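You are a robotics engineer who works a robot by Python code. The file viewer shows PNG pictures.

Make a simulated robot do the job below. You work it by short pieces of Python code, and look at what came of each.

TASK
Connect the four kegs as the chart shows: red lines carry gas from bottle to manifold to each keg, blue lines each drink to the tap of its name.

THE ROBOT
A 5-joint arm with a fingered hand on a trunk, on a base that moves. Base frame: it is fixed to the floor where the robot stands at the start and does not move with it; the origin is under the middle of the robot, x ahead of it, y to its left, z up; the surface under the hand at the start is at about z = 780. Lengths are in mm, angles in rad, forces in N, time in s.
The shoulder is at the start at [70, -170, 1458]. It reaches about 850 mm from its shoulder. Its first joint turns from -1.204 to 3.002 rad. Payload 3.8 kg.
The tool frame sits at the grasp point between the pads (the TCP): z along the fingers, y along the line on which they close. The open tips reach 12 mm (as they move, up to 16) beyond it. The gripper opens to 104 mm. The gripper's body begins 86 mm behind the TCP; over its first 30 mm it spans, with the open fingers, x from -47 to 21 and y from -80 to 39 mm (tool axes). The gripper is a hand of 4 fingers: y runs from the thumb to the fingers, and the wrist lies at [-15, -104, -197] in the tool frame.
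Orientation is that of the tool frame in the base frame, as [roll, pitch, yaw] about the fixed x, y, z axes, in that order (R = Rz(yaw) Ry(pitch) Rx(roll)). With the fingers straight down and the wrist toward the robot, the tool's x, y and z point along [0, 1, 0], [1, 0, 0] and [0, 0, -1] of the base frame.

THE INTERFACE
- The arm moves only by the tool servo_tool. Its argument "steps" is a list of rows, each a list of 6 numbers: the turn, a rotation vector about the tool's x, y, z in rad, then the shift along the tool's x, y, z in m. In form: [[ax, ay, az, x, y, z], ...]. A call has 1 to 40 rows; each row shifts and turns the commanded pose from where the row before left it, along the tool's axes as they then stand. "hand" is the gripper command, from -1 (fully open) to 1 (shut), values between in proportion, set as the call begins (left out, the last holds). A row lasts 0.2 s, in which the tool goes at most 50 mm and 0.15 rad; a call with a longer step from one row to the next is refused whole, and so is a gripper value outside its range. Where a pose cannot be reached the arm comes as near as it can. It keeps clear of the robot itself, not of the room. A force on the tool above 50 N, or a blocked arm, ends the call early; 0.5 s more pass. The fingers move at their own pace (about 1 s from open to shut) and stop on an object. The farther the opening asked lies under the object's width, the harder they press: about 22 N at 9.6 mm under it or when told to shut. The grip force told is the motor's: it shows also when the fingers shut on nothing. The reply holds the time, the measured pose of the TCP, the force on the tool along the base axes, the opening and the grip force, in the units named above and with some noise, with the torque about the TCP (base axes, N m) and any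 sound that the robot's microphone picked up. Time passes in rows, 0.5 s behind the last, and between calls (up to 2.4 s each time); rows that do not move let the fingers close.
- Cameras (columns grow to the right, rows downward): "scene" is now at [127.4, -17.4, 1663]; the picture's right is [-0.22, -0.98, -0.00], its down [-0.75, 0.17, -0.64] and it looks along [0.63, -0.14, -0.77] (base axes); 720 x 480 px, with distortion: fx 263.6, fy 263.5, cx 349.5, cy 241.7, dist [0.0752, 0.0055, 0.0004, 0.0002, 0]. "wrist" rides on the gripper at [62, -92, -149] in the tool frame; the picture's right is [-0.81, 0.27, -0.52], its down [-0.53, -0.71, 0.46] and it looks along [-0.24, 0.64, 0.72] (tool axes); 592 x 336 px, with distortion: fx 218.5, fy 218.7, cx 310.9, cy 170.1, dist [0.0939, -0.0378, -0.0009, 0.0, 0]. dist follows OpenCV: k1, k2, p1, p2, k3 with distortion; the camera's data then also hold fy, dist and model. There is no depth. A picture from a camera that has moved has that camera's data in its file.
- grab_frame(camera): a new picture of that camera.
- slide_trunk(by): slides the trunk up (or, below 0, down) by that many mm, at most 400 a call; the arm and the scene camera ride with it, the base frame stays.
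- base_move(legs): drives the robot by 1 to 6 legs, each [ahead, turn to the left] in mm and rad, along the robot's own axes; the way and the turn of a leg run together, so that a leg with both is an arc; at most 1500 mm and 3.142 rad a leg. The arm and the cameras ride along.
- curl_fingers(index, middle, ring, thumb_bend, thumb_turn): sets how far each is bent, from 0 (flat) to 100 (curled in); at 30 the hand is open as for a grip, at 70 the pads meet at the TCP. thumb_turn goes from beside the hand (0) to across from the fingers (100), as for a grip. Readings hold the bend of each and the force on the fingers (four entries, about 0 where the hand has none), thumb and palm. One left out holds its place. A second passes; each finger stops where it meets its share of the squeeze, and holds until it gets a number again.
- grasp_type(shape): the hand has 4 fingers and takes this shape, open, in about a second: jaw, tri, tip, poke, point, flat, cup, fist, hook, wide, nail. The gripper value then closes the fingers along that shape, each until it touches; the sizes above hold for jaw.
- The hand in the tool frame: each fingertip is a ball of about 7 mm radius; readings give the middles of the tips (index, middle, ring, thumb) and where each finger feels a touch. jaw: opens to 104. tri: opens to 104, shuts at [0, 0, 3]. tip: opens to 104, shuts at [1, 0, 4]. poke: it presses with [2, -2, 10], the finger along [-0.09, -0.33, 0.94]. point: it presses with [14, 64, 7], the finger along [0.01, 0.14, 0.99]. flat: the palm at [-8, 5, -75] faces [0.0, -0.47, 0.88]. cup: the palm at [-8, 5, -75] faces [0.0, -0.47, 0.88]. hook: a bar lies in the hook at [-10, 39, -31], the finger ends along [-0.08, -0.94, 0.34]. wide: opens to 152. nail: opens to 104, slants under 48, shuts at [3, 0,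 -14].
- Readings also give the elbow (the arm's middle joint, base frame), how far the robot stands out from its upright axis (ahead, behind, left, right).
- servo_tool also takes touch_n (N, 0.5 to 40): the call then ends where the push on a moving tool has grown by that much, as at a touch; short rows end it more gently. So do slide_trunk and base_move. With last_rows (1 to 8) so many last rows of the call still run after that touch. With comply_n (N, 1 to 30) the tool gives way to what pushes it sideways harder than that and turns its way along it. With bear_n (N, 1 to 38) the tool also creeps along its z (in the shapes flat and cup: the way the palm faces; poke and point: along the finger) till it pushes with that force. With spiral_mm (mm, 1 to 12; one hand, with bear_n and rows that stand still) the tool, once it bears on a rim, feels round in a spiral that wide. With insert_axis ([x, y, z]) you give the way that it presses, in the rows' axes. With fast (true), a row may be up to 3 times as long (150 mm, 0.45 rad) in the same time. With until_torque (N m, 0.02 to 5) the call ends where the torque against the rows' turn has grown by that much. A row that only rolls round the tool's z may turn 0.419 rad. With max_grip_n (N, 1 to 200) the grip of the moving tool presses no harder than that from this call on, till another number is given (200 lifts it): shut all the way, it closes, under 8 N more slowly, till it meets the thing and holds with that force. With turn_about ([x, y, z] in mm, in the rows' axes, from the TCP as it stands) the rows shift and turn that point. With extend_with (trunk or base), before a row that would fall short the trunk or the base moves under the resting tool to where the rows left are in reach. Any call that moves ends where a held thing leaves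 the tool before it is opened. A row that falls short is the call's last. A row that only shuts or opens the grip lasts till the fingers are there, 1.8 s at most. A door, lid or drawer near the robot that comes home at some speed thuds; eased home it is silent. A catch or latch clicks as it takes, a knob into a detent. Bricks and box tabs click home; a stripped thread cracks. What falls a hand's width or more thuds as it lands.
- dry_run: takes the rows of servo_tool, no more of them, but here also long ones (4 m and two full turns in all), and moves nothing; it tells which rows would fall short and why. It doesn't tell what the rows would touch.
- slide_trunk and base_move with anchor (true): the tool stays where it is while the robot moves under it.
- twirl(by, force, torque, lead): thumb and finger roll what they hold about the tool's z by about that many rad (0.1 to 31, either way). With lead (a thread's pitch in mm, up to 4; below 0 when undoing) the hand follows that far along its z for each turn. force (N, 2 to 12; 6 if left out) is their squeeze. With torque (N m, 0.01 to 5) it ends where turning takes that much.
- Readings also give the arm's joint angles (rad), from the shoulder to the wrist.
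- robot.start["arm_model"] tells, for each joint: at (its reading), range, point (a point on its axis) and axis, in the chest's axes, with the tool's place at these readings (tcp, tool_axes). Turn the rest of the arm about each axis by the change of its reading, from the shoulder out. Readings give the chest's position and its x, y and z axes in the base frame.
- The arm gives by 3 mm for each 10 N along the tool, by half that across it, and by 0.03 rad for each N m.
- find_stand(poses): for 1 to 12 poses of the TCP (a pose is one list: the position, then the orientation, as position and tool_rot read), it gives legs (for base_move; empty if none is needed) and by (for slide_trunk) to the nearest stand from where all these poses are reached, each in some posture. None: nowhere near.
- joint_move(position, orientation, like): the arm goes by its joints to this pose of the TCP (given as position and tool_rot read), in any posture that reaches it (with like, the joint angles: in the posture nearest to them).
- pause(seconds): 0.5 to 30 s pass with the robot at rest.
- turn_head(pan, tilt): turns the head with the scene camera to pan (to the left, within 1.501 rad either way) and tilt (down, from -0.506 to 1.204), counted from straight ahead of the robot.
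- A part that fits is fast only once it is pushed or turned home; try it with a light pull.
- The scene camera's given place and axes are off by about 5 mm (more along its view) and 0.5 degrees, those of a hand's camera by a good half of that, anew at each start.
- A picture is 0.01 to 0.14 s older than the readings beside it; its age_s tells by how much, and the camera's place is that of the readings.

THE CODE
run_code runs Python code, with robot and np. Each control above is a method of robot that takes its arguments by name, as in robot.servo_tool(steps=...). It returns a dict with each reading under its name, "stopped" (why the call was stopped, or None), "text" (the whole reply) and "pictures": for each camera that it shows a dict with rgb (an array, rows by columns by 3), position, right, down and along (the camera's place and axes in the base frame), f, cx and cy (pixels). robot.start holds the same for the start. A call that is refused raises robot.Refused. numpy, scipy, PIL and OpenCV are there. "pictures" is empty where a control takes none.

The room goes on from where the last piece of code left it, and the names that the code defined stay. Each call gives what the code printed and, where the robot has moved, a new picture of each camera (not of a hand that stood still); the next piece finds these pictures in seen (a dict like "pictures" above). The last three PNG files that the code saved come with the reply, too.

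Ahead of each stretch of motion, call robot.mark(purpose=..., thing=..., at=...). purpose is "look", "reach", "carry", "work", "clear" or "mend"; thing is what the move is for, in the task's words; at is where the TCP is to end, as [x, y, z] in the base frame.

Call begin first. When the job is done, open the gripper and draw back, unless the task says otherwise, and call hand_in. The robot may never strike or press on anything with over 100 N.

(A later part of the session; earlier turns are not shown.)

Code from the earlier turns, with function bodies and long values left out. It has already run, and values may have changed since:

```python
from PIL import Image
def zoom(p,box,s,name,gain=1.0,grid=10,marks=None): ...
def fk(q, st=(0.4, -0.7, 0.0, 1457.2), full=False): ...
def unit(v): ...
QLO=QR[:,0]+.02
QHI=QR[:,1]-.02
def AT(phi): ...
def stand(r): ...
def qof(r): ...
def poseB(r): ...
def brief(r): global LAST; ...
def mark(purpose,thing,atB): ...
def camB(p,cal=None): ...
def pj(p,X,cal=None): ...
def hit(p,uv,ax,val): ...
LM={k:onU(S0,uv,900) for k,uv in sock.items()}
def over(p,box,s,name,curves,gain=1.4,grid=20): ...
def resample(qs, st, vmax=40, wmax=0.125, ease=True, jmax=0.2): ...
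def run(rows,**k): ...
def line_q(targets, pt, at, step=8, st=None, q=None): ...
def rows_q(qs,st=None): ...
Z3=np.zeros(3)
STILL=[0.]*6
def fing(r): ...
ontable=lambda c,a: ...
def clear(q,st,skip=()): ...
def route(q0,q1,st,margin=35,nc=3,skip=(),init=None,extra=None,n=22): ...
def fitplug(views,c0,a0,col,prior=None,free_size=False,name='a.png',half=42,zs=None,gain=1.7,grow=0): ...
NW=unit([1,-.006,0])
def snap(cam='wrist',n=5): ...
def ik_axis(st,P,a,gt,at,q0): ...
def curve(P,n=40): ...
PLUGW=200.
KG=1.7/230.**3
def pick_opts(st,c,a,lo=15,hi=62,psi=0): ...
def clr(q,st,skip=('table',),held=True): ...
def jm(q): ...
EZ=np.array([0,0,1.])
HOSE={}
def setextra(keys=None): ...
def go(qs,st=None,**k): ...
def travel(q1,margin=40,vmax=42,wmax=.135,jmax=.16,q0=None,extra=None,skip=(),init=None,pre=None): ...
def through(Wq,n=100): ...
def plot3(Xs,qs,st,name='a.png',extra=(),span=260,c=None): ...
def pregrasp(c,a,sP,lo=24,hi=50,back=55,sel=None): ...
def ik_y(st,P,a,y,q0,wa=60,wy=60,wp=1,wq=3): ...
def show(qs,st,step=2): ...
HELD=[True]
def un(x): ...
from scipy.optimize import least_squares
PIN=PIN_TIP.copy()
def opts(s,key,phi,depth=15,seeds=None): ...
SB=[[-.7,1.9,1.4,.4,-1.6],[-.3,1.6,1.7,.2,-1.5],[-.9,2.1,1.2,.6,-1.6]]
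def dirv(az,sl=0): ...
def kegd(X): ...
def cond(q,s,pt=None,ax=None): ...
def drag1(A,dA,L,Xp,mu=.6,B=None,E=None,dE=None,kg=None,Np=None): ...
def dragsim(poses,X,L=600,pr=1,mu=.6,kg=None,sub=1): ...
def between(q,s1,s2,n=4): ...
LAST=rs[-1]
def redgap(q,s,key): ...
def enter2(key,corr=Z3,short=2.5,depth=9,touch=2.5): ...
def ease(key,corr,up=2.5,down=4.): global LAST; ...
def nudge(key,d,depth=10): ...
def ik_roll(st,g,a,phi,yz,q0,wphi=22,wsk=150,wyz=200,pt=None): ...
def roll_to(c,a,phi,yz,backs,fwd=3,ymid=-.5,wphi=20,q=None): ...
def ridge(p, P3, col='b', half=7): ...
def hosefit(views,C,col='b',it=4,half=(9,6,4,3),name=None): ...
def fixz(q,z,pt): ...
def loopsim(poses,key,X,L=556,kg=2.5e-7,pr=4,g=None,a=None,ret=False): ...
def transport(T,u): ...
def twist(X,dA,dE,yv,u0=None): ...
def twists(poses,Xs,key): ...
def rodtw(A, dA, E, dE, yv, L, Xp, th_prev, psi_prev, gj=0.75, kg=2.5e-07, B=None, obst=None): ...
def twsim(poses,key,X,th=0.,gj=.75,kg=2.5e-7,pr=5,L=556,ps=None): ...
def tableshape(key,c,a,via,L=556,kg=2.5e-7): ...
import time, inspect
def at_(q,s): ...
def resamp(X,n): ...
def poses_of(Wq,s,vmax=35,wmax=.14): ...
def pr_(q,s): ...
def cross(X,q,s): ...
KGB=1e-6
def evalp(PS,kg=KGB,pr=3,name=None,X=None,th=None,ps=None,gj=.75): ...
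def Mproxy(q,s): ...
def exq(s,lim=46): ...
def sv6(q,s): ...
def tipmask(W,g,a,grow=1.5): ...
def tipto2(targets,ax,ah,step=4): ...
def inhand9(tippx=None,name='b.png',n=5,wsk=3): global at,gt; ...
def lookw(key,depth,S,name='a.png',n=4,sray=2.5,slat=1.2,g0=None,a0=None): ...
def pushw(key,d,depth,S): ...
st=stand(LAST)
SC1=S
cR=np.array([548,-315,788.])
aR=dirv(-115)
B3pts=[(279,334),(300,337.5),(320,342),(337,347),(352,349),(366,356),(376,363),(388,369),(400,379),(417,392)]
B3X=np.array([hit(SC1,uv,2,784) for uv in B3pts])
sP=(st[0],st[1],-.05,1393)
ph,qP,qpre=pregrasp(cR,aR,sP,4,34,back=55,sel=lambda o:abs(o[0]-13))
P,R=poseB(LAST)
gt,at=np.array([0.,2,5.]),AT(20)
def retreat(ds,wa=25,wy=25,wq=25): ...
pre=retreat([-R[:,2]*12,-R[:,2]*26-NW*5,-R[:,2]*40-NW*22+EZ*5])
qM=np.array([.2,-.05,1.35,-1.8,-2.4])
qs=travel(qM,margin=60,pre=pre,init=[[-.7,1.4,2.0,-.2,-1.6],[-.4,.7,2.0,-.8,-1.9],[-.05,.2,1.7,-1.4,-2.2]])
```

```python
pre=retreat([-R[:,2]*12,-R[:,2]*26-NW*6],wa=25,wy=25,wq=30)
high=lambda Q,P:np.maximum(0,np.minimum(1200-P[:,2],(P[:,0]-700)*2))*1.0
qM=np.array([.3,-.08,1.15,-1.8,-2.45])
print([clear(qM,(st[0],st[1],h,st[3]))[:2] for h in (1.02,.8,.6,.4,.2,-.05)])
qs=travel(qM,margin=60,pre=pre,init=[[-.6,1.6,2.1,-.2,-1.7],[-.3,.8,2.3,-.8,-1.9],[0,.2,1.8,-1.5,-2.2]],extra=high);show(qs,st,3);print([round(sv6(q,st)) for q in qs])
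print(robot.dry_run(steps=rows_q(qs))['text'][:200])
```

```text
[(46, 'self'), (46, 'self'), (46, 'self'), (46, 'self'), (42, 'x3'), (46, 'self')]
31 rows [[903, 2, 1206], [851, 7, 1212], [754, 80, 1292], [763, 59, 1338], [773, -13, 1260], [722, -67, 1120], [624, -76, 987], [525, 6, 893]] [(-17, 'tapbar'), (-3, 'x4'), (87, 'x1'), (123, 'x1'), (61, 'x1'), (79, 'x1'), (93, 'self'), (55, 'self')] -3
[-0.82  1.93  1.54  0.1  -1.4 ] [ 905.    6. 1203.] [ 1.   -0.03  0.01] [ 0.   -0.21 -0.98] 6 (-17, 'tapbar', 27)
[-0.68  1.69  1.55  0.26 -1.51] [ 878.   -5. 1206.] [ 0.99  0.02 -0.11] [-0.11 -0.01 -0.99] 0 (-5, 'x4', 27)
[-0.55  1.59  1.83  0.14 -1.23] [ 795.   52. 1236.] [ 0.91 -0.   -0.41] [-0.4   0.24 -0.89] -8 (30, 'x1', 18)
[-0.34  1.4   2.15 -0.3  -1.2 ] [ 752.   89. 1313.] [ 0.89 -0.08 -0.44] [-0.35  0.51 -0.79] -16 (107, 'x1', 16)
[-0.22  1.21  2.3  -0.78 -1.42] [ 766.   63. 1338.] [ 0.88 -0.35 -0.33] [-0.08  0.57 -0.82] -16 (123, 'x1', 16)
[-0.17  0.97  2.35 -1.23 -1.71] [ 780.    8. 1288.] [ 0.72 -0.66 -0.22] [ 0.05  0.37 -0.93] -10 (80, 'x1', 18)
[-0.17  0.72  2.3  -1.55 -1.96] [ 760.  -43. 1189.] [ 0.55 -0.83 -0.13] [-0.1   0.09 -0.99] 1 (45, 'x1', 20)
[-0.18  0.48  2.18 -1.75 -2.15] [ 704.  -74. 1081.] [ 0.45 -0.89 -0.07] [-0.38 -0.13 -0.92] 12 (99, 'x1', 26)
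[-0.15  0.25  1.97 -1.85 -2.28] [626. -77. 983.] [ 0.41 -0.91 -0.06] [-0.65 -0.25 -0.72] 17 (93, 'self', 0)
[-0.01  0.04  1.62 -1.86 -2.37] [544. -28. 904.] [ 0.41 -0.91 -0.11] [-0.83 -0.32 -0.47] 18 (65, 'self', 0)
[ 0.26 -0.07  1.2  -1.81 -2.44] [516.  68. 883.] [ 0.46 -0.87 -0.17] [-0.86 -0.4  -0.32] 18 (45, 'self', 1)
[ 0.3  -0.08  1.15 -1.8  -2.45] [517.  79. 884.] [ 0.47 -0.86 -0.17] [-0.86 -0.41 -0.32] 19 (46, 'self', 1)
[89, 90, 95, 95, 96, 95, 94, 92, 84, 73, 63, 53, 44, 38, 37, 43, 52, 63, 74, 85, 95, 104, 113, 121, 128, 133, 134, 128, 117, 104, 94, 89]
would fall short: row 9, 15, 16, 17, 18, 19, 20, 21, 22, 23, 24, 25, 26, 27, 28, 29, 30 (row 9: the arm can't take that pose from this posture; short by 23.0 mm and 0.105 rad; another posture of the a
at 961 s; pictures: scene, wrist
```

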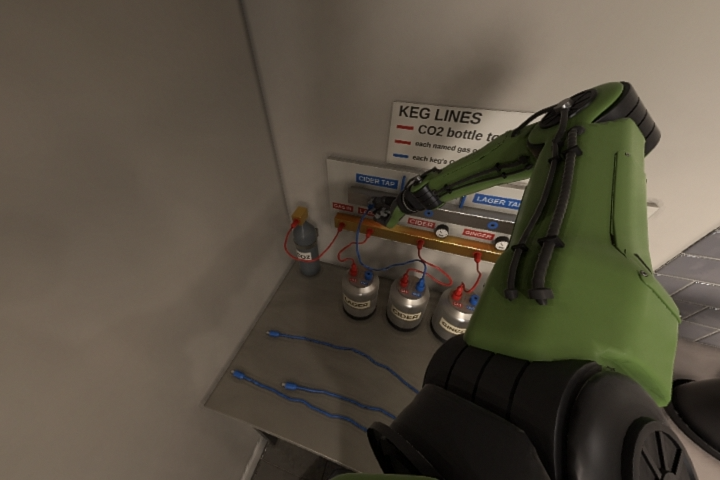

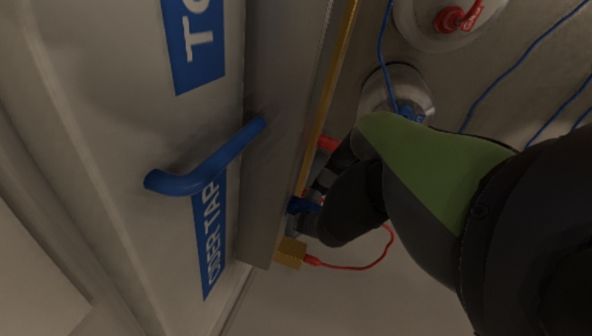

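```python
def via(st,q,pts,q_end,wq=30,pt=None):
    # joint waypoints through given points, each as near as can be to the straight joint line
    pt=PIN if pt is None else pt;out=[np.array(q,float)];q0=out[0]
    for P_,f in pts:
        qr=q0+(np.array(q_end)-q0)*f
        def fn(q): p,R=fk(q,st);return np.r_[p+R@pt-np.array(P_,float),wq*(q-qr)*[1,1,1,1,1]]
        out.append(least_squares(fn,np.clip(out[-1],QLO+.11,QHI-.11),bounds=(QLO+.1,QHI-.1)).x)
    return out+[np.array(q_end,float)]
Wq=via(st,pre[-1],[((850,-60,1203),.12),((785,-90,1175),.3),((700,-80,1090),.55),((610,-30,975),.8)],qM)
qs=resample(through(list(pre[:-1])+Wq),st,vmax=40,wmax=.13,jmax=.16);show(qs,st,2);print([round(sv6(q,st)) for q in qs])
print(robot.dry_run(steps=rows_q(qs))['text'][:200])
```

```text
[-0.82  1.93  1.54  0.1  -1.4 ] [ 905.    6. 1203.] [ 1.   -0.03  0.01] [ 0.   -0.21 -0.98] 6 (-17, 'tapbar', 27)
[-0.7   1.71  1.51  0.27 -1.56] [ 892.  -14. 1205.] [ 1.    0.03 -0.05] [-0.05 -0.05 -1.  ] 1 (-4, 'tapbar', 27)
[-0.62  1.54  1.38  0.58 -1.71] [ 875.  -40. 1204.] [ 0.98  0.18 -0.09] [-0.11  0.1  -0.99] -4 (12, 'tubes', 23)
[-0.63  1.38  1.33  0.85 -1.94] [ 814.  -66. 1183.] [ 0.93  0.37 -0.06] [-0.15  0.23 -0.96] -8 (9, 'tapbar', 23)
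[-0.7   1.25  1.41  0.82 -2.12] [ 756.  -81. 1137.] [ 0.92  0.4  -0.02] [-0.13  0.26 -0.96] -8 (-35, 'x3', 29)
[-0.77  1.18  1.64  0.5  -2.18] [ 708.  -63. 1101.] [ 0.95  0.32 -0.04] [-0.11  0.19 -0.98] -6 (5, 'x3', 9)
[-0.79  1.11  1.74  0.2  -2.2 ] [ 709.  -74. 1064.] [ 0.99  0.14 -0.05] [-0.06  0.08 -1.  ] -2 (30, 'x3', 28)
[-0.76  1.02  1.75 -0.07 -2.2 ] [ 735. -100. 1029.] [ 1.   -0.08 -0.03] [-0.03 -0.04 -1.  ] 1 (16, 'x3', 23)
[-0.71  0.92  1.77 -0.35 -2.19] [ 755. -128. 1001.] [ 0.95 -0.31  0.01] [-0.04 -0.16 -0.99] 4 (13, 'x3', 23)
[-0.64  0.82  1.78 -0.63 -2.19] [ 765. -156.  979.] [ 0.86 -0.51  0.05] [-0.1  -0.25 -0.96] 6 (1, 'kegC', 25)
[-0.55  0.71  1.79 -0.93 -2.19] [ 758. -178.  960.] [ 0.72 -0.69  0.08] [-0.21 -0.32 -0.92] 8 (-9, 'kegC', 27)
[-0.44  0.59  1.8  -1.24 -2.18] [ 733. -186.  945.] [ 0.56 -0.82  0.09] [-0.36 -0.34 -0.87] 10 (7, 'kegC', 27)
[-0.29  0.44  1.81 -1.55 -2.18] [ 688. -165.  939.] [ 0.4  -0.91  0.08] [-0.54 -0.3  -0.79] 13 (47, 'kegC', 27)
[-0.13  0.28  1.81 -1.8  -2.17] [ 639. -106.  949.] [ 0.29 -0.96  0.01] [-0.68 -0.22 -0.7 ] 16 (97, 'self', 0)
[-0.    0.16  1.81 -1.89 -2.17] [612. -34. 967.] [ 0.26 -0.96 -0.11] [-0.74 -0.13 -0.66] 18 (81, 'self', 0)
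[ 0.13  0.04  1.62 -1.88 -2.25] [583.  32. 950.] [ 0.31 -0.94 -0.17] [-0.81 -0.17 -0.56] 20 (65, 'self', 0)
[ 0.24 -0.04  1.31 -1.84 -2.38] [541.  63. 904.] [ 0.41 -0.9  -0.15] [-0.86 -0.33 -0.39] 19 (51, 'self', 1)
[ 0.3  -0.08  1.15 -1.8  -2.45] [517.  79. 884.] [ 0.47 -0.86 -0.17] [-0.86 -0.41 -0.32] 19 (46, 'self', 1)
[ 0.3  -0.08  1.15 -1.8  -2.45] [517.  79. 884.] [ 0.47 -0.86 -0.17] [-0.86 -0.41 -0.32] 19 (46, 'self', 1)
[89, 90, 95, 103, 114, 127, 137, 141, 134, 124, 114, 104, 96, 89, 86, 87, 91, 91, 91, 93, 97, 102, 108, 115, 122, 128, 132, 133, 134, 134, 128, 117, 103, 93, 89]
would fall short: row 14, 17, 19, 21, 22, 23, 24, 25, 27, 31, 32, 33 (row 14: the arm can't take that pose from this posture; short by 23.0 mm and 0.122 rad; another posture of the arm reaches the las
at 961 s; pictures: scene, wrist
```

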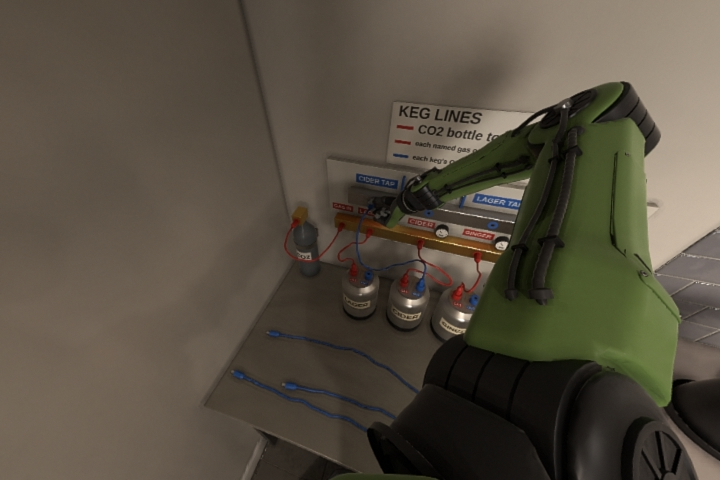

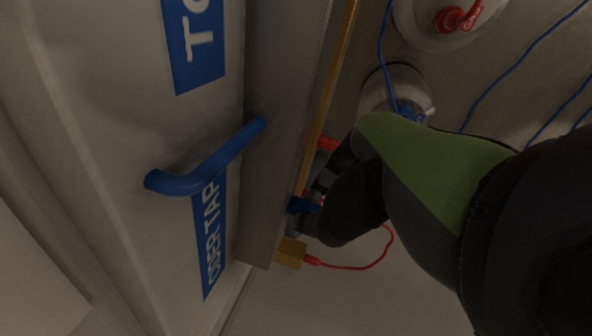

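```python
pre=retreat([-R[:,2]*12,-R[:,2]*26-NW*4],wa=25,wy=25,wq=30)
qs=resample(through(pre),st,vmax=10,wmax=.06,ease=False)
mark('clear','let go of the blue CIDER plug',fk(qs[-1],st)[0])
r=run([STILL]*2+rows_q(qs),hand=.35);HELD[0]=False;fing(r)
S=snap('scene',5);W=snap(n=3);SC2=S
uv=pj(S,[820,-60,1100]);over(S,(uv[0]-80,uv[1]-60,uv[0]+80,uv[1]+60),8,'a.png',[curve(HOSE['B4'],45)],1.5,10)
over(W,(200,0,592,336),3,'b.png',[curve(HOSE['B4'],45)[:28]],1.8,20);
```

```text
t=963.7 stop=None P=[ 889.5  -18.9 1207.2] F=[ 0.2 -0.1  0.7] T=[ 0.04  0.01 -0.02] w=36.1 gf=0.0 q=[-0.7    1.712  1.506  0.26  -1.557] st=[ 168.987 -197.588    1.018 1483.2  ]
    ["joints allow a turn about the tool's z of: [0.0, 0.0]"]
   tips [[-0.4, 23.8, 4.2], [-8.8, -4.1, -48.2], [-25.2, -7.3, -55.4], [0.2, -24.5, 3.1]] forces [0.1, 0.1, 0.0, 0.0, 0.1, 0.1] bend [57.0, 93.0, 95.0, 56.0, 100.0]
at 964 s; pictures: scene, wrist, a.png, b.png
```

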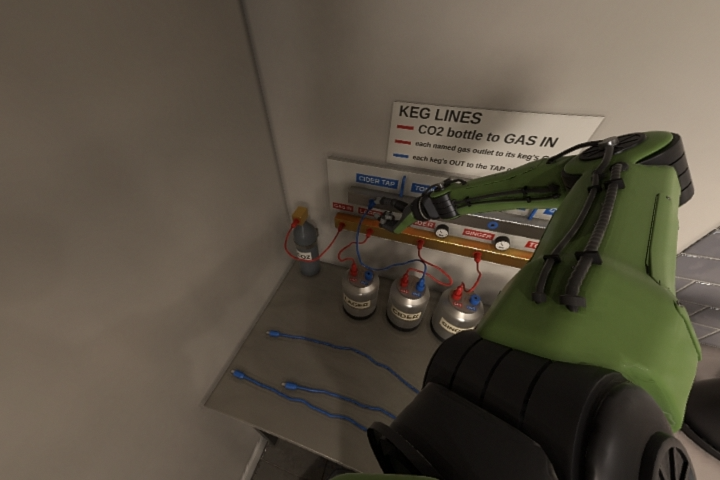

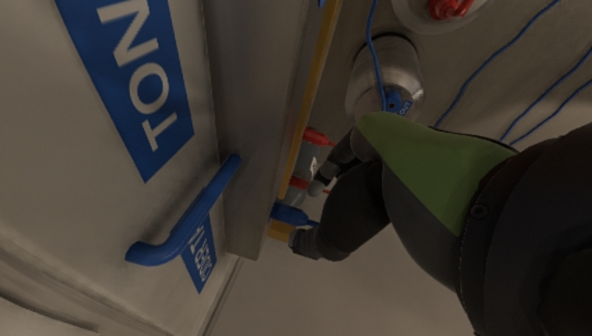

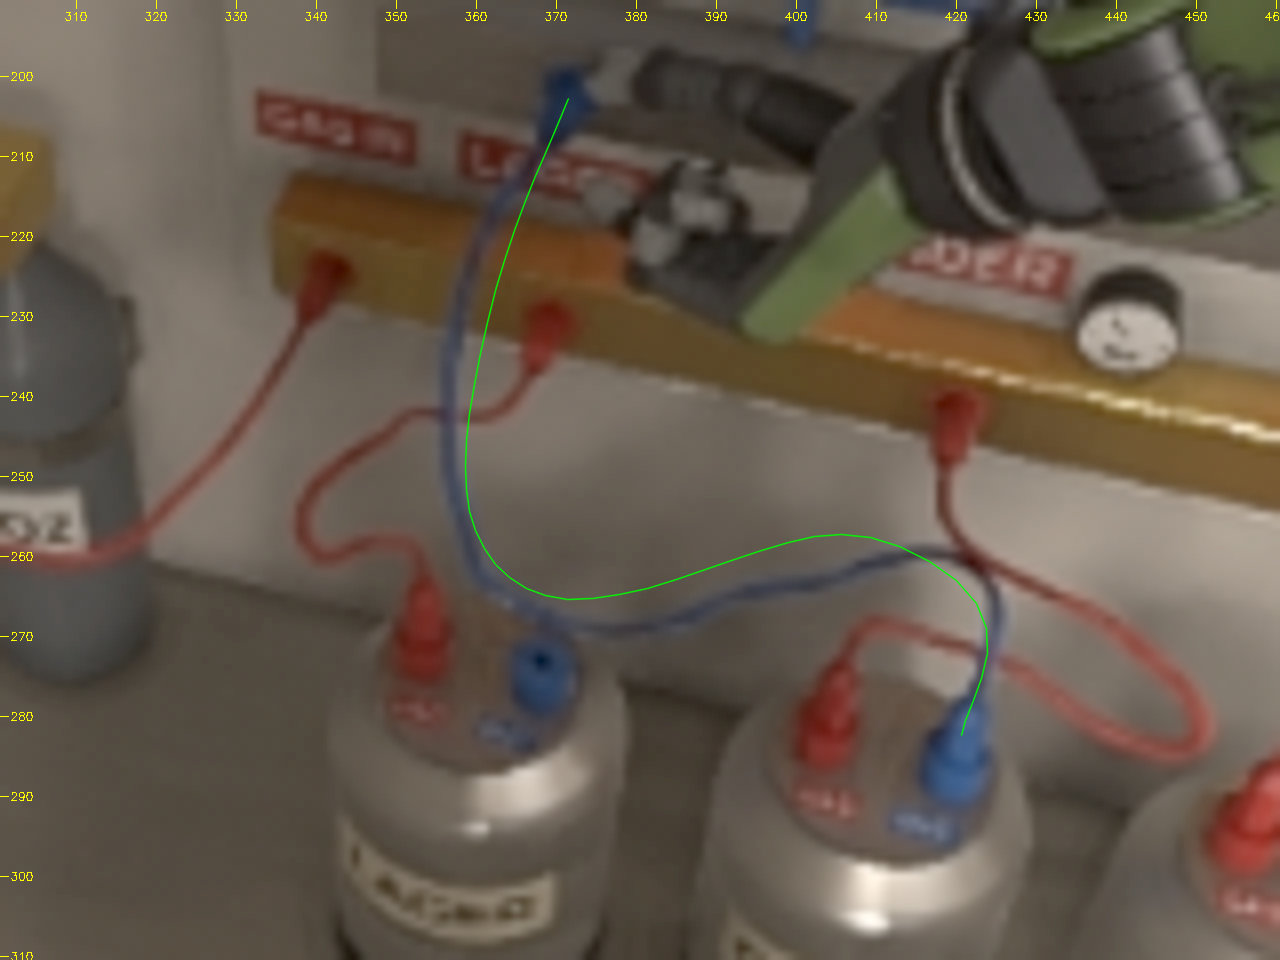

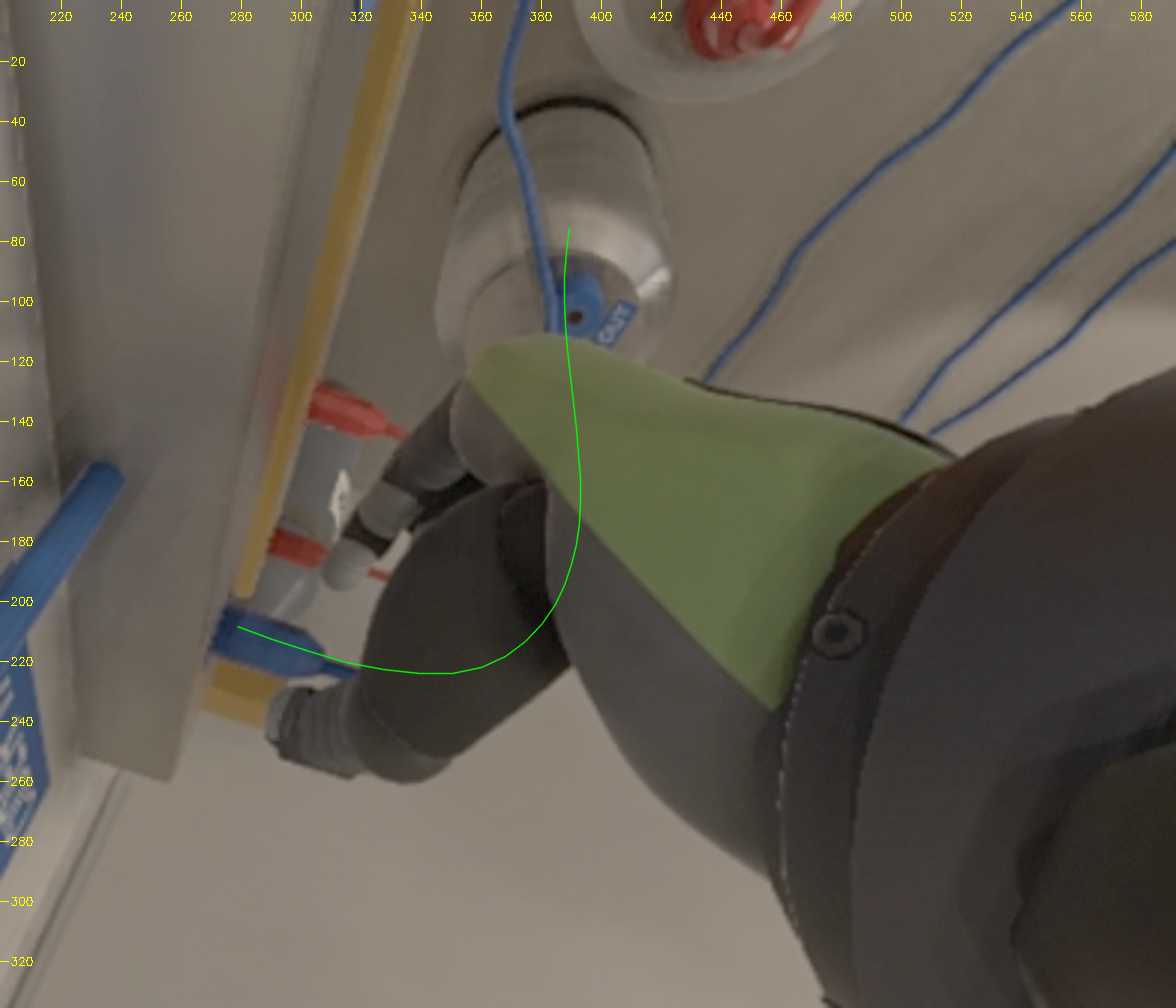

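```python
HOSE['B4']=np.array([(915,3,1203),(885,4,1203),(840,10,1190),(803,14,1135),(800,8,1065),(822,-15,1015),(845,-70,1015),(865,-130,1045),(850,-185,1068),(825,-197,1050),(821,-196,1005.)])
setextra(['R5','R2','R1','R3','B4']);st=stand(LAST)
qs=travel(qM,margin=62,init=[[-.7,1.4,1.9,-.1,-1.6],[-.45,.75,2.1,-.8,-1.9],[-.05,.2,1.7,-1.45,-2.2]],extra=lambda Q,P:np.maximum(0,np.minimum(1150-P[:,2],(P[:,0]-730)*1.5))*.5);show(qs,st,2)
print(robot.dry_run(steps=rows_q(qs))['text'][:200])
```

```text
22 rows [[891, -20, 1207], [866, -49, 1160], [814, -68, 1148], [742, -51, 1112], [656, -7, 997], [545, 56, 901]] [(-4, 'tapbar'), (24, 'tapbar'), (62, 'x4'), (62, 'x1'), (81, 'kegL'), (54, 'self')] 24
[-0.7   1.71  1.51  0.26 -1.56] [ 892.  -15. 1205.] [ 1.    0.03 -0.05] [-0.05 -0.05 -1.  ] 2 (-4, 'tapbar', 27)
[-0.7   1.63  1.62  0.02 -1.63] [ 885.  -28. 1179.] [ 1.   -0.07  0.03] [ 0.02 -0.08 -1.  ] 2 (4, 'tapbar', 27)
[-0.68  1.51  1.76 -0.28 -1.73] [ 869.  -45. 1158.] [ 0.97 -0.21  0.11] [ 0.09 -0.11 -0.99] 2 (24, 'tapbar', 27)
[-0.62  1.34  1.91 -0.59 -1.83] [ 846.  -58. 1148.] [ 0.92 -0.36  0.16] [ 0.12 -0.13 -0.98] 2 (45, 'gauges', 27)
[-0.52  1.14  2.05 -0.89 -1.94] [ 818.  -65. 1146.] [ 0.84 -0.52  0.14] [ 0.09 -0.13 -0.99] 2 (62, 'x4', 26)
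[-0.38  0.88  2.15 -1.2  -2.04] [ 785.  -63. 1140.] [ 0.73 -0.68  0.06] [-0.01 -0.1  -1.  ] 2 (65, 'x1', 26)
[-0.22  0.6   2.16 -1.47 -2.14] [ 746.  -49. 1109.] [ 0.59 -0.8  -0.07] [-0.2  -0.06 -0.98] 6 (62, 'x1', 20)
[-0.09  0.38  2.04 -1.65 -2.22] [ 705.  -29. 1054.] [ 0.48 -0.87 -0.15] [-0.43 -0.08 -0.9 ] 12 (66, 'x1', 26)
[ 0.01  0.22  1.85 -1.75 -2.28] [658.  -7. 992.] [ 0.41 -0.9  -0.16] [-0.62 -0.15 -0.77] 16 (81, 'kegL', 27)
[ 0.11  0.09  1.6  -1.8  -2.35] [605.  19. 937.] [ 0.4  -0.9  -0.15] [-0.77 -0.24 -0.59] 18 (71, 'self', 0)
[ 0.23 -0.03  1.3  -1.81 -2.42] [546.  55. 896.] [ 0.44 -0.88 -0.15] [-0.85 -0.35 -0.4 ] 19 (54, 'self', 1)
[ 0.3  -0.08  1.15 -1.8  -2.45] [516.  78. 885.] [ 0.47 -0.86 -0.17] [-0.86 -0.41 -0.32] 19 (46, 'self', 1)
[ 0.3  -0.08  1.15 -1.8  -2.45] [516.  78. 885.] [ 0.47 -0.86 -0.17] [-0.86 -0.41 -0.32] 19 (46, 'self', 1)
every row is in reach
fingertips at the last pose, as now bent (base frame): [[500.0, 6.0, 880.0], [505.0, 26.0, 936.0], [501.0, 43.0, 941.0], [544.0, 21.0, 896.0]]
at 964 s; pictures: scene, wrist
```

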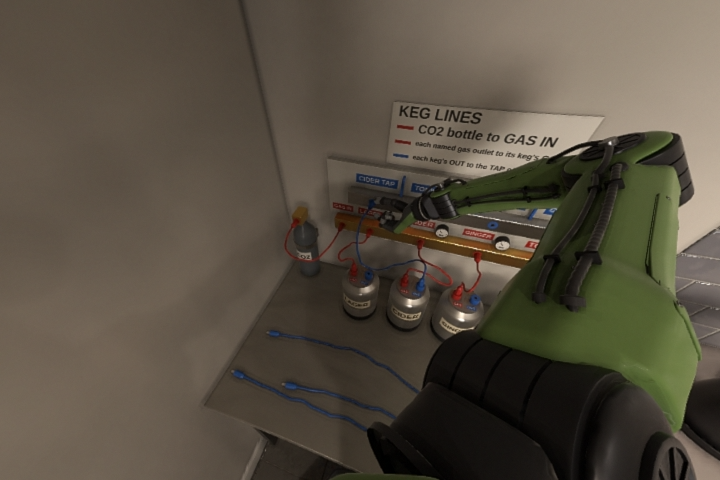

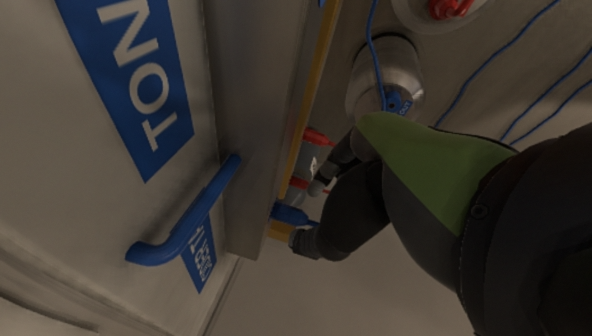

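```python
cl=[clr(q,st)[:2] for q in qs[:8]];print(cl);assert min(c[0] for c in cl)>=14
mark('reach','a blue line for LAGER',cR+EZ*90)
r=go(qs)
if not r['stopped']:
    brief(robot.base_move(legs=[[0,float(-.05-stand(LAST)[2])]]));st=stand(LAST)
    brief(robot.turn_head(pan=-.15,tilt=.95))
    S=snap('scene',5);W=snap(n=3);Image.fromarray(zoom(S,(100,60,620,420),2.7,None,1.5,20)).save('a.png');print(pj(S,cR),pj(W,cR))
```

```text
[(25, 'tapbar'), (29, 'tapbar'), (34, 'gauges'), (42, 'gauges'), (54, 'gauges'), (58, 'x1'), (60, 'x1'), (62, 'x1')]
t=968.6 stop=None P=[514.4  80.5 892.5] F=[-1.4  0.7 -0.4] T=[0.03 0.01 0.04] w=36.1 gf=0.0 q=[ 0.302 -0.08   1.15  -1.803 -2.449] st=[ 166.197 -197.843    1.018 1484.1  ]
    ["joints allow a turn about the tool's z of: [0.0, 0.0]"]
t=971.5 stop=None P=[ 576.4 -368.9  892.5] F=[-0.4 -0.8  0.4] T=[0.01 0.   0.01] w=36.1 gf=0.0 q=[ 0.304 -0.08   1.147 -1.801 -2.449] st=[ 166.037 -198.166   -0.053 1484.1  ]
t=972.9 stop=None P=[ 576.7 -368.7  892.5] F=[ 0.5  0.3 -0.1] T=[-0.01  0.01 -0.03] w=36.1 gf=0.1 q=[ 0.304 -0.08   1.147 -1.801 -2.45 ] st=[ 166.383 -197.719   -0.053 1484.1  ]
[361.261 333.079] [322.111 189.58 ]
at 973 s; pictures: scene, wrist, a.png
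```

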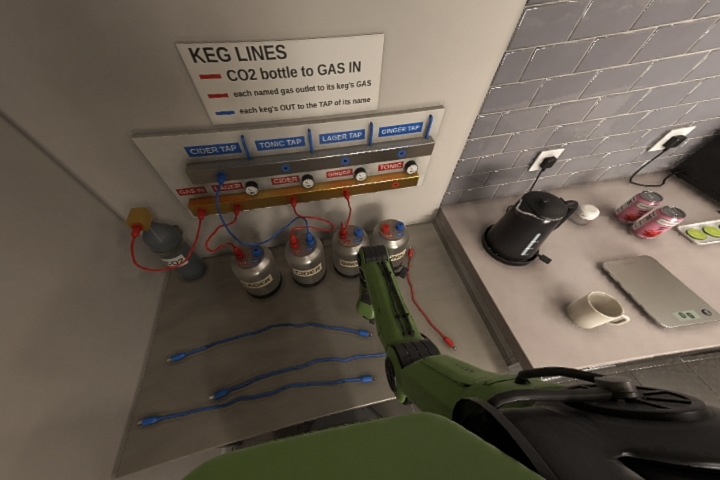

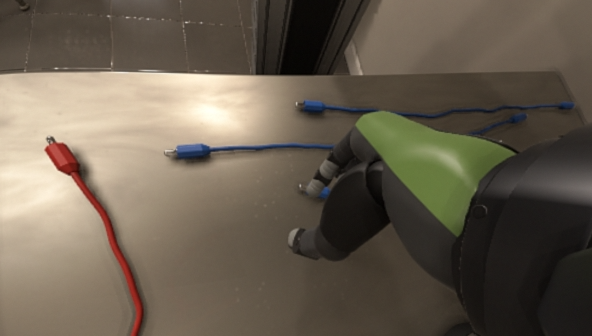

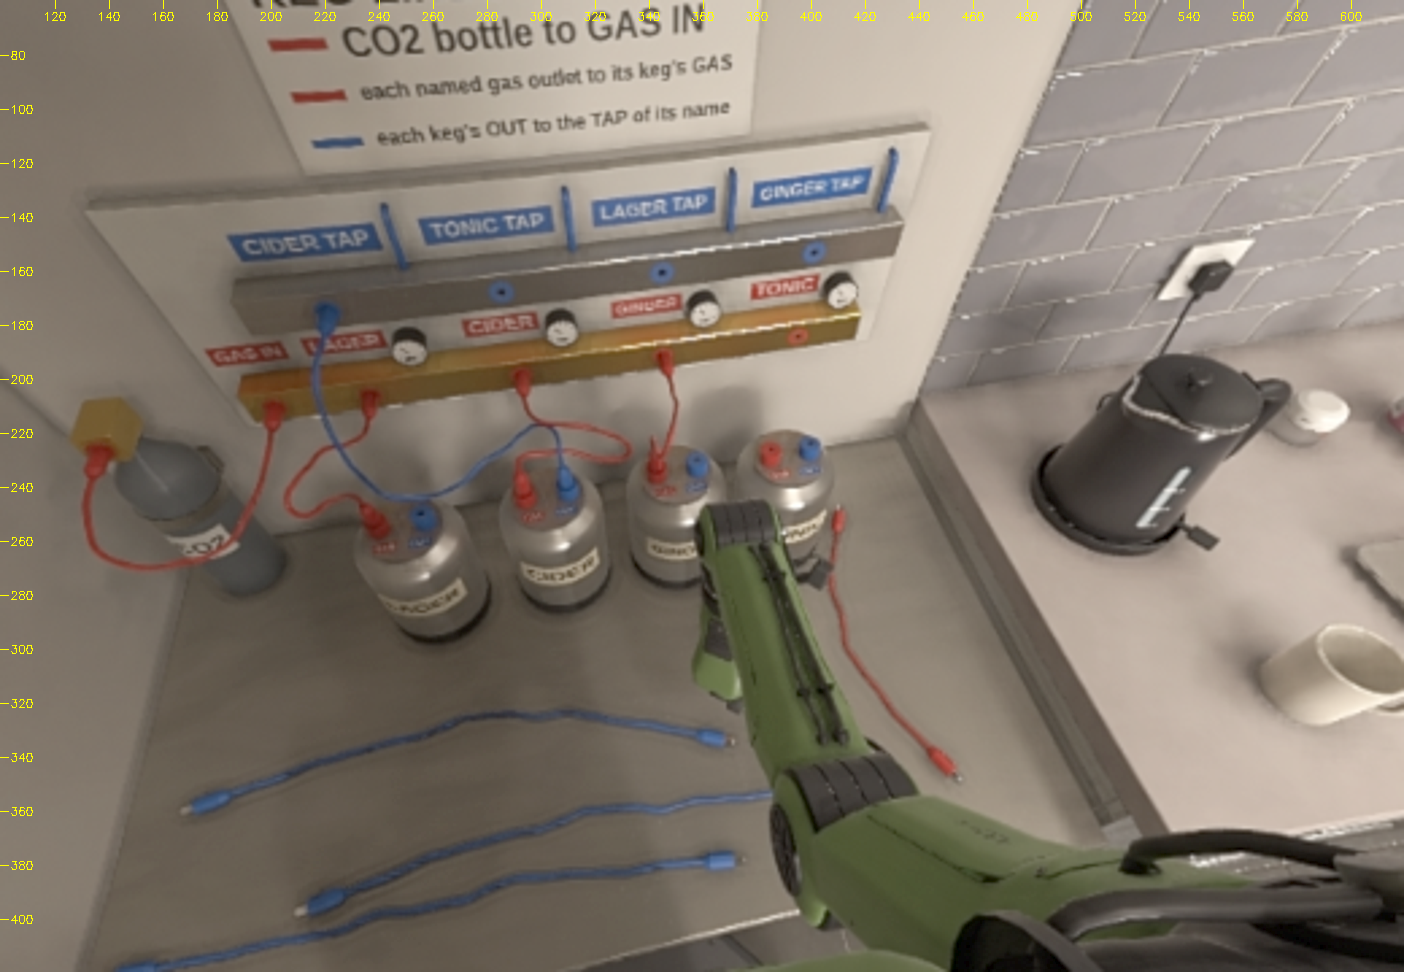

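```python
SC3=S;WC3=W;PL={}
def azof(a): return round(np.degrees(np.arctan2(a[1],a[0])),1)
for nm,view,uv,az,col in (('B3R',S,(363.5,332.5),-108,'b'),('B2R',W,(193,151),-90,'b'),('B1R',W,(314,106),-90,'b'),('R4n',W,(62,157),-160,'r'),('B3L',S,(177,357.5),100,'b'),('R4f',S,(410,252),0,'r')):
    c_,a_=fitplug([view],hit(view,uv,2,788),dirv(az),col,ontable,half=40,name='a.png' if nm=='B3R' else None);PL[nm]=(c_,unit(a_*[1,1,0]));print(nm,c_.round(1),azof(a_),round(fitplug.cost,1))
B3X=np.array([hit(S,uv,2,784) for uv in [(357,331.5),(345,329),(330,326.5),(310,323.5),(296,325),(281,324),(266,327),(255,332),(235,336),(215,342),(200,349),(185,354)]]);print(B3X.round().astype(int).tolist())
R4X=np.array([hit(S,uv,2,784) for uv in [(442,335),(430,321),(418,306),(412,295),(411,284),(408,274),(409,258)]]);print(R4X.round().astype(int).tolist())
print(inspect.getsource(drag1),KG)
```

```text
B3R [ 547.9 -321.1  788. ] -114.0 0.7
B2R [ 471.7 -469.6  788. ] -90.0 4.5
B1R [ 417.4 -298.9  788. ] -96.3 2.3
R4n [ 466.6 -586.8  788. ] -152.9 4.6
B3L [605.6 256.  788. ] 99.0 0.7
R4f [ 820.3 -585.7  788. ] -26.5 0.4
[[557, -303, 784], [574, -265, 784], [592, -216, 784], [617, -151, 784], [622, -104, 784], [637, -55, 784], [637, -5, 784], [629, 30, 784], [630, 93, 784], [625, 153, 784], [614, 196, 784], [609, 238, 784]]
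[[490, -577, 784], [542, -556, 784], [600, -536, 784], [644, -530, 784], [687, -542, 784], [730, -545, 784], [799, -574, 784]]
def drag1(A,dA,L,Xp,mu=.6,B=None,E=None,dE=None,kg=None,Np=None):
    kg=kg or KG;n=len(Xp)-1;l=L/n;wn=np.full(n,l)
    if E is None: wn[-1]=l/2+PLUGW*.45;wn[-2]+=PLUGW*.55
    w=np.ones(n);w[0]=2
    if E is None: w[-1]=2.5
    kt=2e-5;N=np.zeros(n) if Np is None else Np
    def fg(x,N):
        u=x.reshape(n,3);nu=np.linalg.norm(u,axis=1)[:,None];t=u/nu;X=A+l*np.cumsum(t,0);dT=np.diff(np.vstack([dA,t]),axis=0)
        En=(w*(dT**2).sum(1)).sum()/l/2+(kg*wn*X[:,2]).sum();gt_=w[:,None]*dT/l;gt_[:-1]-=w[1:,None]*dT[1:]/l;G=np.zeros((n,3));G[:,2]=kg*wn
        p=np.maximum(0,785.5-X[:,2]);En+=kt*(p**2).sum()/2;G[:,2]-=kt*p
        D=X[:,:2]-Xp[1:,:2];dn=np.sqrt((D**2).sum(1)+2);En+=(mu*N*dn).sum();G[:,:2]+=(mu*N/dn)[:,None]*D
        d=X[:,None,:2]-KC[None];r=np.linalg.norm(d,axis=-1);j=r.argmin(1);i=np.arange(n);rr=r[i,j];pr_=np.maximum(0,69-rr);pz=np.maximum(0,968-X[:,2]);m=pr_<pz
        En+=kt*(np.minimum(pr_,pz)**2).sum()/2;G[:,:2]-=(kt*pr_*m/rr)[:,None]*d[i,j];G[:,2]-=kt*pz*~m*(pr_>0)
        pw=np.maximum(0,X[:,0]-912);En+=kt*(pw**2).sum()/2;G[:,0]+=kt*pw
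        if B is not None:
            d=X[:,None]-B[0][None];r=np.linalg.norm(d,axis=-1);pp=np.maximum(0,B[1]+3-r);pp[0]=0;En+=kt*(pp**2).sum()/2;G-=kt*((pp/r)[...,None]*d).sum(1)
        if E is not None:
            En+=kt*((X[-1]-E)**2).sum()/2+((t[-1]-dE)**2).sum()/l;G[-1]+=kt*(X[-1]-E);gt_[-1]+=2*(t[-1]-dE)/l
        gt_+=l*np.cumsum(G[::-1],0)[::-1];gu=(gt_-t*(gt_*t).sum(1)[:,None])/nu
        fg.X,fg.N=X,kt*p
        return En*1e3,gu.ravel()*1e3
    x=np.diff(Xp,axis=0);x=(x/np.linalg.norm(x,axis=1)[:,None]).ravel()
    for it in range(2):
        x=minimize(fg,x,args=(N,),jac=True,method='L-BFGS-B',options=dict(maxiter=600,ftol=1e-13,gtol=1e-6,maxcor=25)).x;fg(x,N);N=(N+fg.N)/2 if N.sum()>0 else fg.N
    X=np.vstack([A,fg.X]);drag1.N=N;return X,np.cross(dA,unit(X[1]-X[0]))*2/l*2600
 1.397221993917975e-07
at 973 s; pictures: a.png
```

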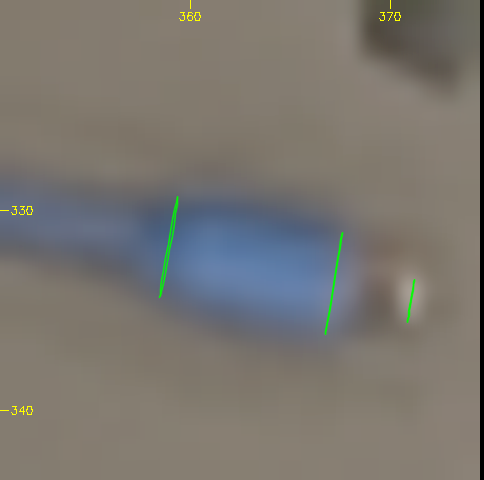

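```python
ims=[]
for S_ in (SC1,SC2,SC3):
    uv=pj(S_,[810,-290,1090]);b=(int(uv[0])-35,int(uv[1])-40,int(uv[0])+25,int(uv[1])+40);ims.append(over(S_,b,8,None,[curve(HOSE['R3'],45),curve(HOSE['R1'],45)],1.5,10))
Image.fromarray(np.hstack(ims)).save('a.png')
print([camB(S_)[0].round() for S_ in (SC1,SC2,SC3)])
```

```text
[array([ 273., -131., 1697.]), array([ 272., -131., 1697.]), array([ 289., -216., 1687.])]
at 973 s; pictures: a.png
```

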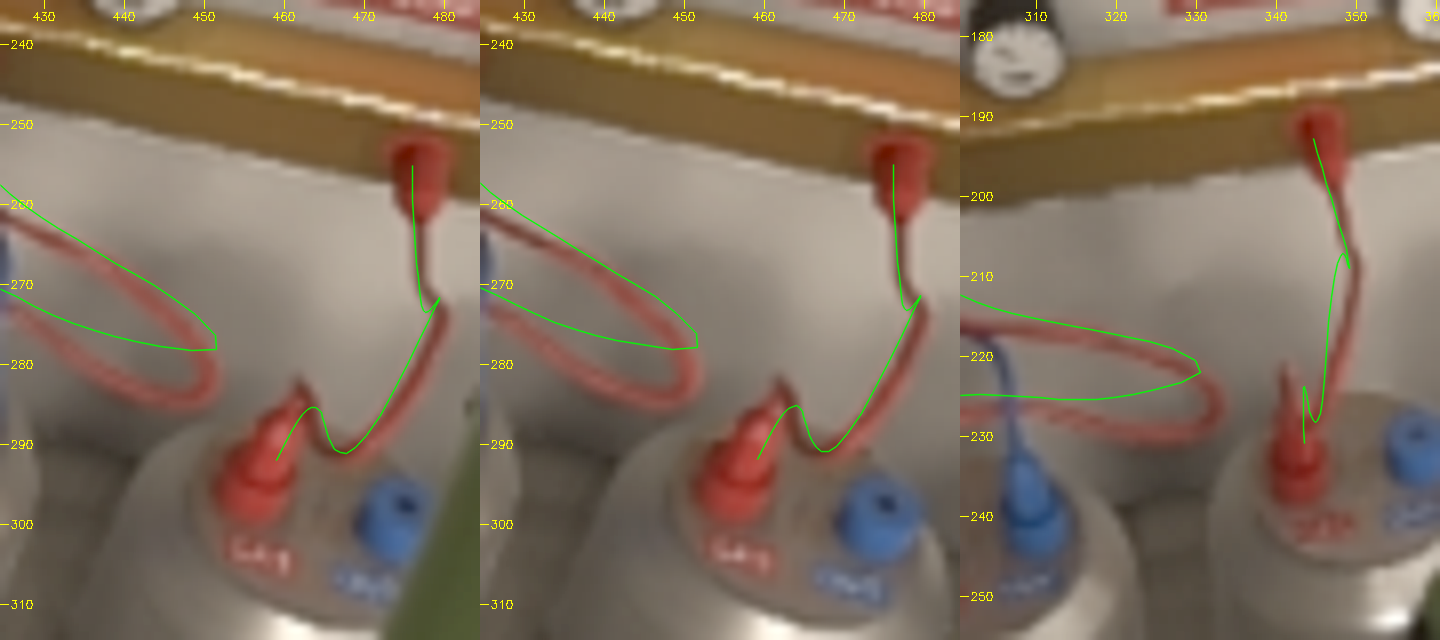

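```python
HOSE['R1']=np.array([(911,-167,1083),(887,-167,1083),(860,-178,1082),(838,-210,1080),(815,-250,1075),(795,-278,1066),(785,-262,1060),(797,-225,1058),(815,-185,1058),(824,-152,1052),(822,-144,1030),(822,-144,998.)])
setextra(['R5','R2','R1','R3','B4'])
cR,aR=PL['B3R'];gt,at=np.array([3,-1.2,6.]),AT(13);print(PLUGW)
for z in (1385,1393,1400): 
    s=(st[0],st[1],st[2],z);print(z,[(round(ph,1),q.round(2),round(jm(q),2),clr(q,s),round(cond(q,s))) for ph,q in pick_opts(s,cR-aR*3,aR,2,30)])
sP=(st[0],st[1],st[2],1390);ph,qP=pick_opts(sP,cR-aR*3,aR,2,30)[0]
XB=resamp(np.vstack([cR-aR*19,B3X[1:],PL['B3L'][0]+PL['B3L'][1]*14]),28)
sT=(st[0],st[1],.58,1420);qT=opts(sT,'tL',13,depth=-14,seeds=SB)[0];print(qT.round(2))
s1=(st[0],st[1],st[2],1420)
KG=KGB
qL=np.array([.15,.15,1.5,-1.7,-2.3])
A1=[qP,[.42,-.08,1.0,-1.85,-2.45],qL]
A2=[qL,[-.1,.6,1.85,-1.2,-2.05],[-.4,1.2,1.85,-.4,-1.85],[-.6,1.65,1.55,.35,-1.75],qT]
PS=between(qP,sP,s1,1)+poses_of(A1,s1)+between(qL,s1,sT,6)+poses_of(A2,sT)
Xs=dragsim(PS,XB,L=590,pr=2,kg=KGB)
plot3(Xs[::2]+[Xs[-1]],[qT],sT,span=380,c=(680,-100,1000),extra=[curve(HOSE[k],45) for k in ('R1','R2','R3','B4')])
```

```text
200.0
1385 [(np.float64(11.9), array([ 0.5 , -0.16,  0.71, -1.89, -2.56]), np.float64(0.09), (40, 'self', 0), 28)]
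1393 [(np.float64(12.2), array([ 0.52, -0.16,  0.64, -1.84, -2.56]), np.float64(0.14), (41, 'self', 0), 25)]
1400 [(np.float64(12.6), array([ 0.54, -0.15,  0.57, -1.79, -2.56]), np.float64(0.19), (42, 'self', 0), 22)]
len 592
[-0.73  1.85  1.2   0.91 -1.84]
[ 548. -316.  816.] [-0.42 -0.91  0.  ] My 20 Mflat -2 tail [603. 271. 780.] az 100 sl 4 hand 31 (40, 'self')
[ 589. -364.  834.] [-0.54 -0.84 -0.01] My 20 Mflat 31 tail [610. 232. 780.] az 95 sl 3 hand 26 (47, 'self')
[ 600. -427.  849.] [-0.64 -0.77 -0.02] My 15 Mflat 43 tail [615. 162. 780.] az 93 sl 3 hand 24 (59, 'self')
[ 593. -492.  862.] [-0.69 -0.72 -0.03] My 9 Mflat 48 tail [619.  92. 780.] az 93 sl 3 hand 22 (72, 'self')
[ 616. -477.  870.] [-0.62 -0.78 -0.04] My 33 Mflat 7 tail [621.  59. 780.] az 92 sl 4 hand 32 (80, 'self')
[ 665. -377.  870.] [-0.44 -0.9  -0.04] My 25 Mflat -34 tail [622.  62. 780.] az 88 sl 4 hand 37 (49, 'x3')
[ 691. -268.  870.] [-0.25 -0.97 -0.04] My 35 Mflat -19 tail [623.  61. 780.] az 86 sl 3 hand 37 (67, 'x3')
[ 717. -233.  885.] [-0.16 -0.99 -0.05] My 38 Mflat 19 tail [623.  61. 780.] az 86 sl 3 hand 33 (43, 'kegC')
[ 758. -269.  925.] [-0.16 -0.98 -0.1 ] My 13 Mflat 49 tail [623.  60. 780.] az 85 sl 3 hand 23 (27, 'kegC')
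[ 795. -299.  974.] [-0.1  -0.98 -0.14] My 8 Mflat 70 tail [623.  60. 780.] az 84 sl 4 hand 19 (12, 'kegG')
[ 829. -333. 1021.] [ 0.01 -0.99 -0.14] My -9 Mflat 66 tail [623.  60. 780.] az 81 sl 3 hand 15 (0, 'x3')
[ 861. -356. 1070.] [ 0.2  -0.98 -0.08] My -21 Mflat 64 tail [615.  55. 780.] az 106 sl 3 hand 13 (-5, 'x3')
[ 878. -343. 1115.] [ 0.43 -0.9  -0.02] My -24 Mflat 63 tail [620.  38. 779.] az 118 sl 5 hand 13 (-2, 'x3')
[ 875. -308. 1147.] [ 0.65 -0.76  0.01] My -20 Mflat 64 tail [622.  34. 779.] az 119 sl 6 hand 14 (-16, 'x3')
[ 876. -292. 1165.] [ 0.82 -0.57  0.04] My -8 Mflat 66 tail [623.  32. 778.] az 120 sl 8 hand 16 (-14, 'x3')
[ 883. -300. 1177.] [ 0.94 -0.35  0.04] My 8 Mflat 70 tail [633.  14. 777.] az 120 sl 11 hand 20 (10, 'x3')
[ 879. -318. 1191.] [ 0.99 -0.11  0.01] My 22 Mflat 74 tail [651. -18. 777.] az 118 sl 13 hand 23 (38, 'x3')
[ 877. -335. 1203.] [ 1.   -0.01  0.  ] My 27 Mflat 75 tail [665. -47. 777.] az 115 sl 16 hand 24 (38, 'tapbar')
at 973 s; pictures: a.png
```

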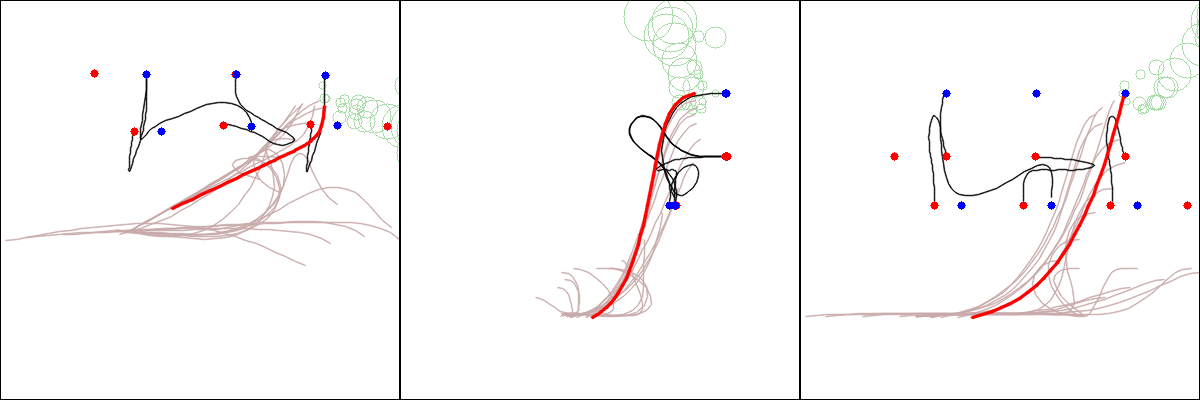

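```python
qL=np.array([.2,.08,1.45,-1.8,-2.35])
A1=[qP,[.44,-.1,.98,-1.87,-2.48],qL]
def exT(Q,P): return np.r_[np.maximum(0,np.minimum(1205-P[:,2],(P[:,0]-690)*1.5))*1.0,np.maximum(0,-345-P[:,1])*.5]
qN=ik_axis(sT,LM['tL']-NW*(27+45)+[0,8,8],NW,gt,at,qT)[0]
B=route(qL,qN,sT,margin=45,nc=4,extra=exT,init=[[-.1,.3,2.0,-1.5,-2.1],[-.3,.8,2.3,-.9,-1.9],[-.5,1.3,2.2,0,-1.8],[-.6,1.7,1.7,.5,-1.8]],n=30)
for q in B[::10]: p,R=fk(q,sT);print(q.round(2),(p+R@gt).round(),(R@at).round(2),R[:,1].round(2),clr(q,sT)[:2],round(sv6(q,sT)))
PS=between(qP,sP,s1,1)+poses_of(A1,s1)+between(qL,s1,sT,6)+poses_of(list(B[::6])+[qN,qT],sT)
Xs=dragsim(PS,XB,L=590,pr=3,kg=KGB)
plot3(Xs[::2]+[Xs[-1]],[qT],sT,span=380,c=(680,-100,1000),extra=[curve(HOSE[k],45) for k in ('R1','R2','R3','B4')])
```

```text
[ 0.2   0.08  1.45 -1.8  -2.35] [ 670. -179.  867.] [-0.1  -0.99 -0.03] [-0.83  0.1  -0.55] (66, 'kegC') 118
[-0.    0.12  1.68 -1.45 -2.38] [ 693. -183.  875.] [ 0.02 -0.98 -0.21] [-0.61  0.15 -0.78] (59, 'kegC') 132
[-0.21  0.17  1.84 -1.09 -2.43] [ 695. -190.  899.] [ 0.21 -0.93 -0.29] [-0.39  0.19 -0.9 ] (72, 'kegC') 112
[-0.38  0.26  1.95 -0.74 -2.47] [ 696. -196.  948.] [ 0.42 -0.86 -0.28] [-0.16  0.23 -0.96] (91, 'kegC') 99
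[-0.48  0.39  2.02 -0.41 -2.47] [ 697. -193. 1017.] [ 0.63 -0.75 -0.21] [ 0.05  0.31 -0.95] (86, 'kegC') 94
[-0.53  0.57  2.06 -0.11 -2.42] [ 696. -180. 1092.] [ 0.81 -0.58 -0.11] [ 0.18  0.43 -0.89] (102, 'x3') 92
[-0.52  0.79  2.05  0.14 -2.35] [ 694. -166. 1159.] [ 0.93 -0.37  0.  ] [ 0.22  0.53 -0.82] (74, 'x3') 98
[-0.47  1.01  2.    0.36 -2.26] [ 698. -160. 1210.] [ 0.98 -0.16  0.11] [ 0.19  0.58 -0.79] (46, 'x3') 107
[-0.42  1.23  1.9   0.54 -2.17] [ 718. -166. 1245.] [0.98 0.01 0.19] [ 0.15  0.56 -0.81] (44, 'x3') 117
[-0.39  1.41  1.76  0.69 -2.09] [ 755. -189. 1268.] [0.97 0.1  0.23] [ 0.15  0.48 -0.86] (45, 'x3') 126
[-0.4   1.54  1.58  0.81 -2.02] [ 800. -228. 1275.] [0.97 0.11 0.22] [ 0.16  0.37 -0.91] (55, 'x3') 132
[-0.47  1.62  1.4   0.9  -1.96] [ 837. -279. 1258.] [0.99 0.06 0.15] [ 0.13  0.25 -0.96] (44, 'x3') 134
[ 548. -316.  816.] [-0.42 -0.91  0.  ] My 20 Mflat -2 tail [603. 271. 780.] az 100 sl 4 hand 31 (40, 'self')
[ 604. -386.  851.] [-0.57 -0.82 -0.03] My 21 Mflat 38 tail [612. 205. 780.] az 94 sl 3 hand 26 (47, 'x3')
[ 584. -481.  867.] [-0.67 -0.74 -0.03] My 12 Mflat 46 tail [619. 102. 780.] az 93 sl 3 hand 23 (70, 'self')
[ 651. -337.  867.] [-0.41 -0.91 -0.03] My 25 Mflat -41 tail [621. 107. 780.] az 88 sl 4 hand 38 (38, 'x3')
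[ 670. -179.  867.] [-0.1  -0.99 -0.03] My 47 Mflat -17 tail [621. 106. 780.] az 85 sl 3 hand 39 (66, 'kegC')
[ 694. -183.  877.] [ 0.03 -0.98 -0.22] My 55 Mflat 8 tail [621. 105. 780.] az 85 sl 3 hand 38 (60, 'kegC')
[ 695. -193.  913.] [ 0.28 -0.91 -0.29] My 52 Mflat 33 tail [621. 103. 780.] az 84 sl 3 hand 33 (77, 'kegC')
[ 697. -196.  987.] [ 0.54 -0.8  -0.25] My 26 Mflat 59 tail [621. 102. 780.] az 81 sl 4 hand 24 (85, 'kegC')
[ 697. -183. 1081.] [ 0.78 -0.61 -0.13] My -45 Mflat 45 tail [621. 104. 780.] az 79 sl 3 hand 9 (104, 'x3')
[ 694. -164. 1172.] [ 0.95 -0.32  0.03] My -43 Mflat 53 tail [621. 104. 780.] az 80 sl 2 hand 9 (66, 'x3')
[ 724. -169. 1250.] [0.98 0.03 0.2 ] My -27 Mflat 70 tail [619. 101. 776.] az 93 sl 23 hand 11 (43, 'x3')
[ 801. -228. 1275.] [0.97 0.11 0.22] My -12 Mflat 74 tail [649.  -5. 776.] az 110 sl 32 hand 15 (55, 'x3')
[ 845. -308. 1234.] [1.   0.03 0.07] My 1 Mflat 78 tail [665. -46. 776.] az 112 sl 21 hand 17 (42, 'x3')
[ 877. -335. 1203.] [ 1.   -0.01  0.  ] My 25 Mflat 75 tail [667. -51. 777.] az 114 sl 15 hand 23 (38, 'tapbar')
at 973 s; pictures: a.png
```

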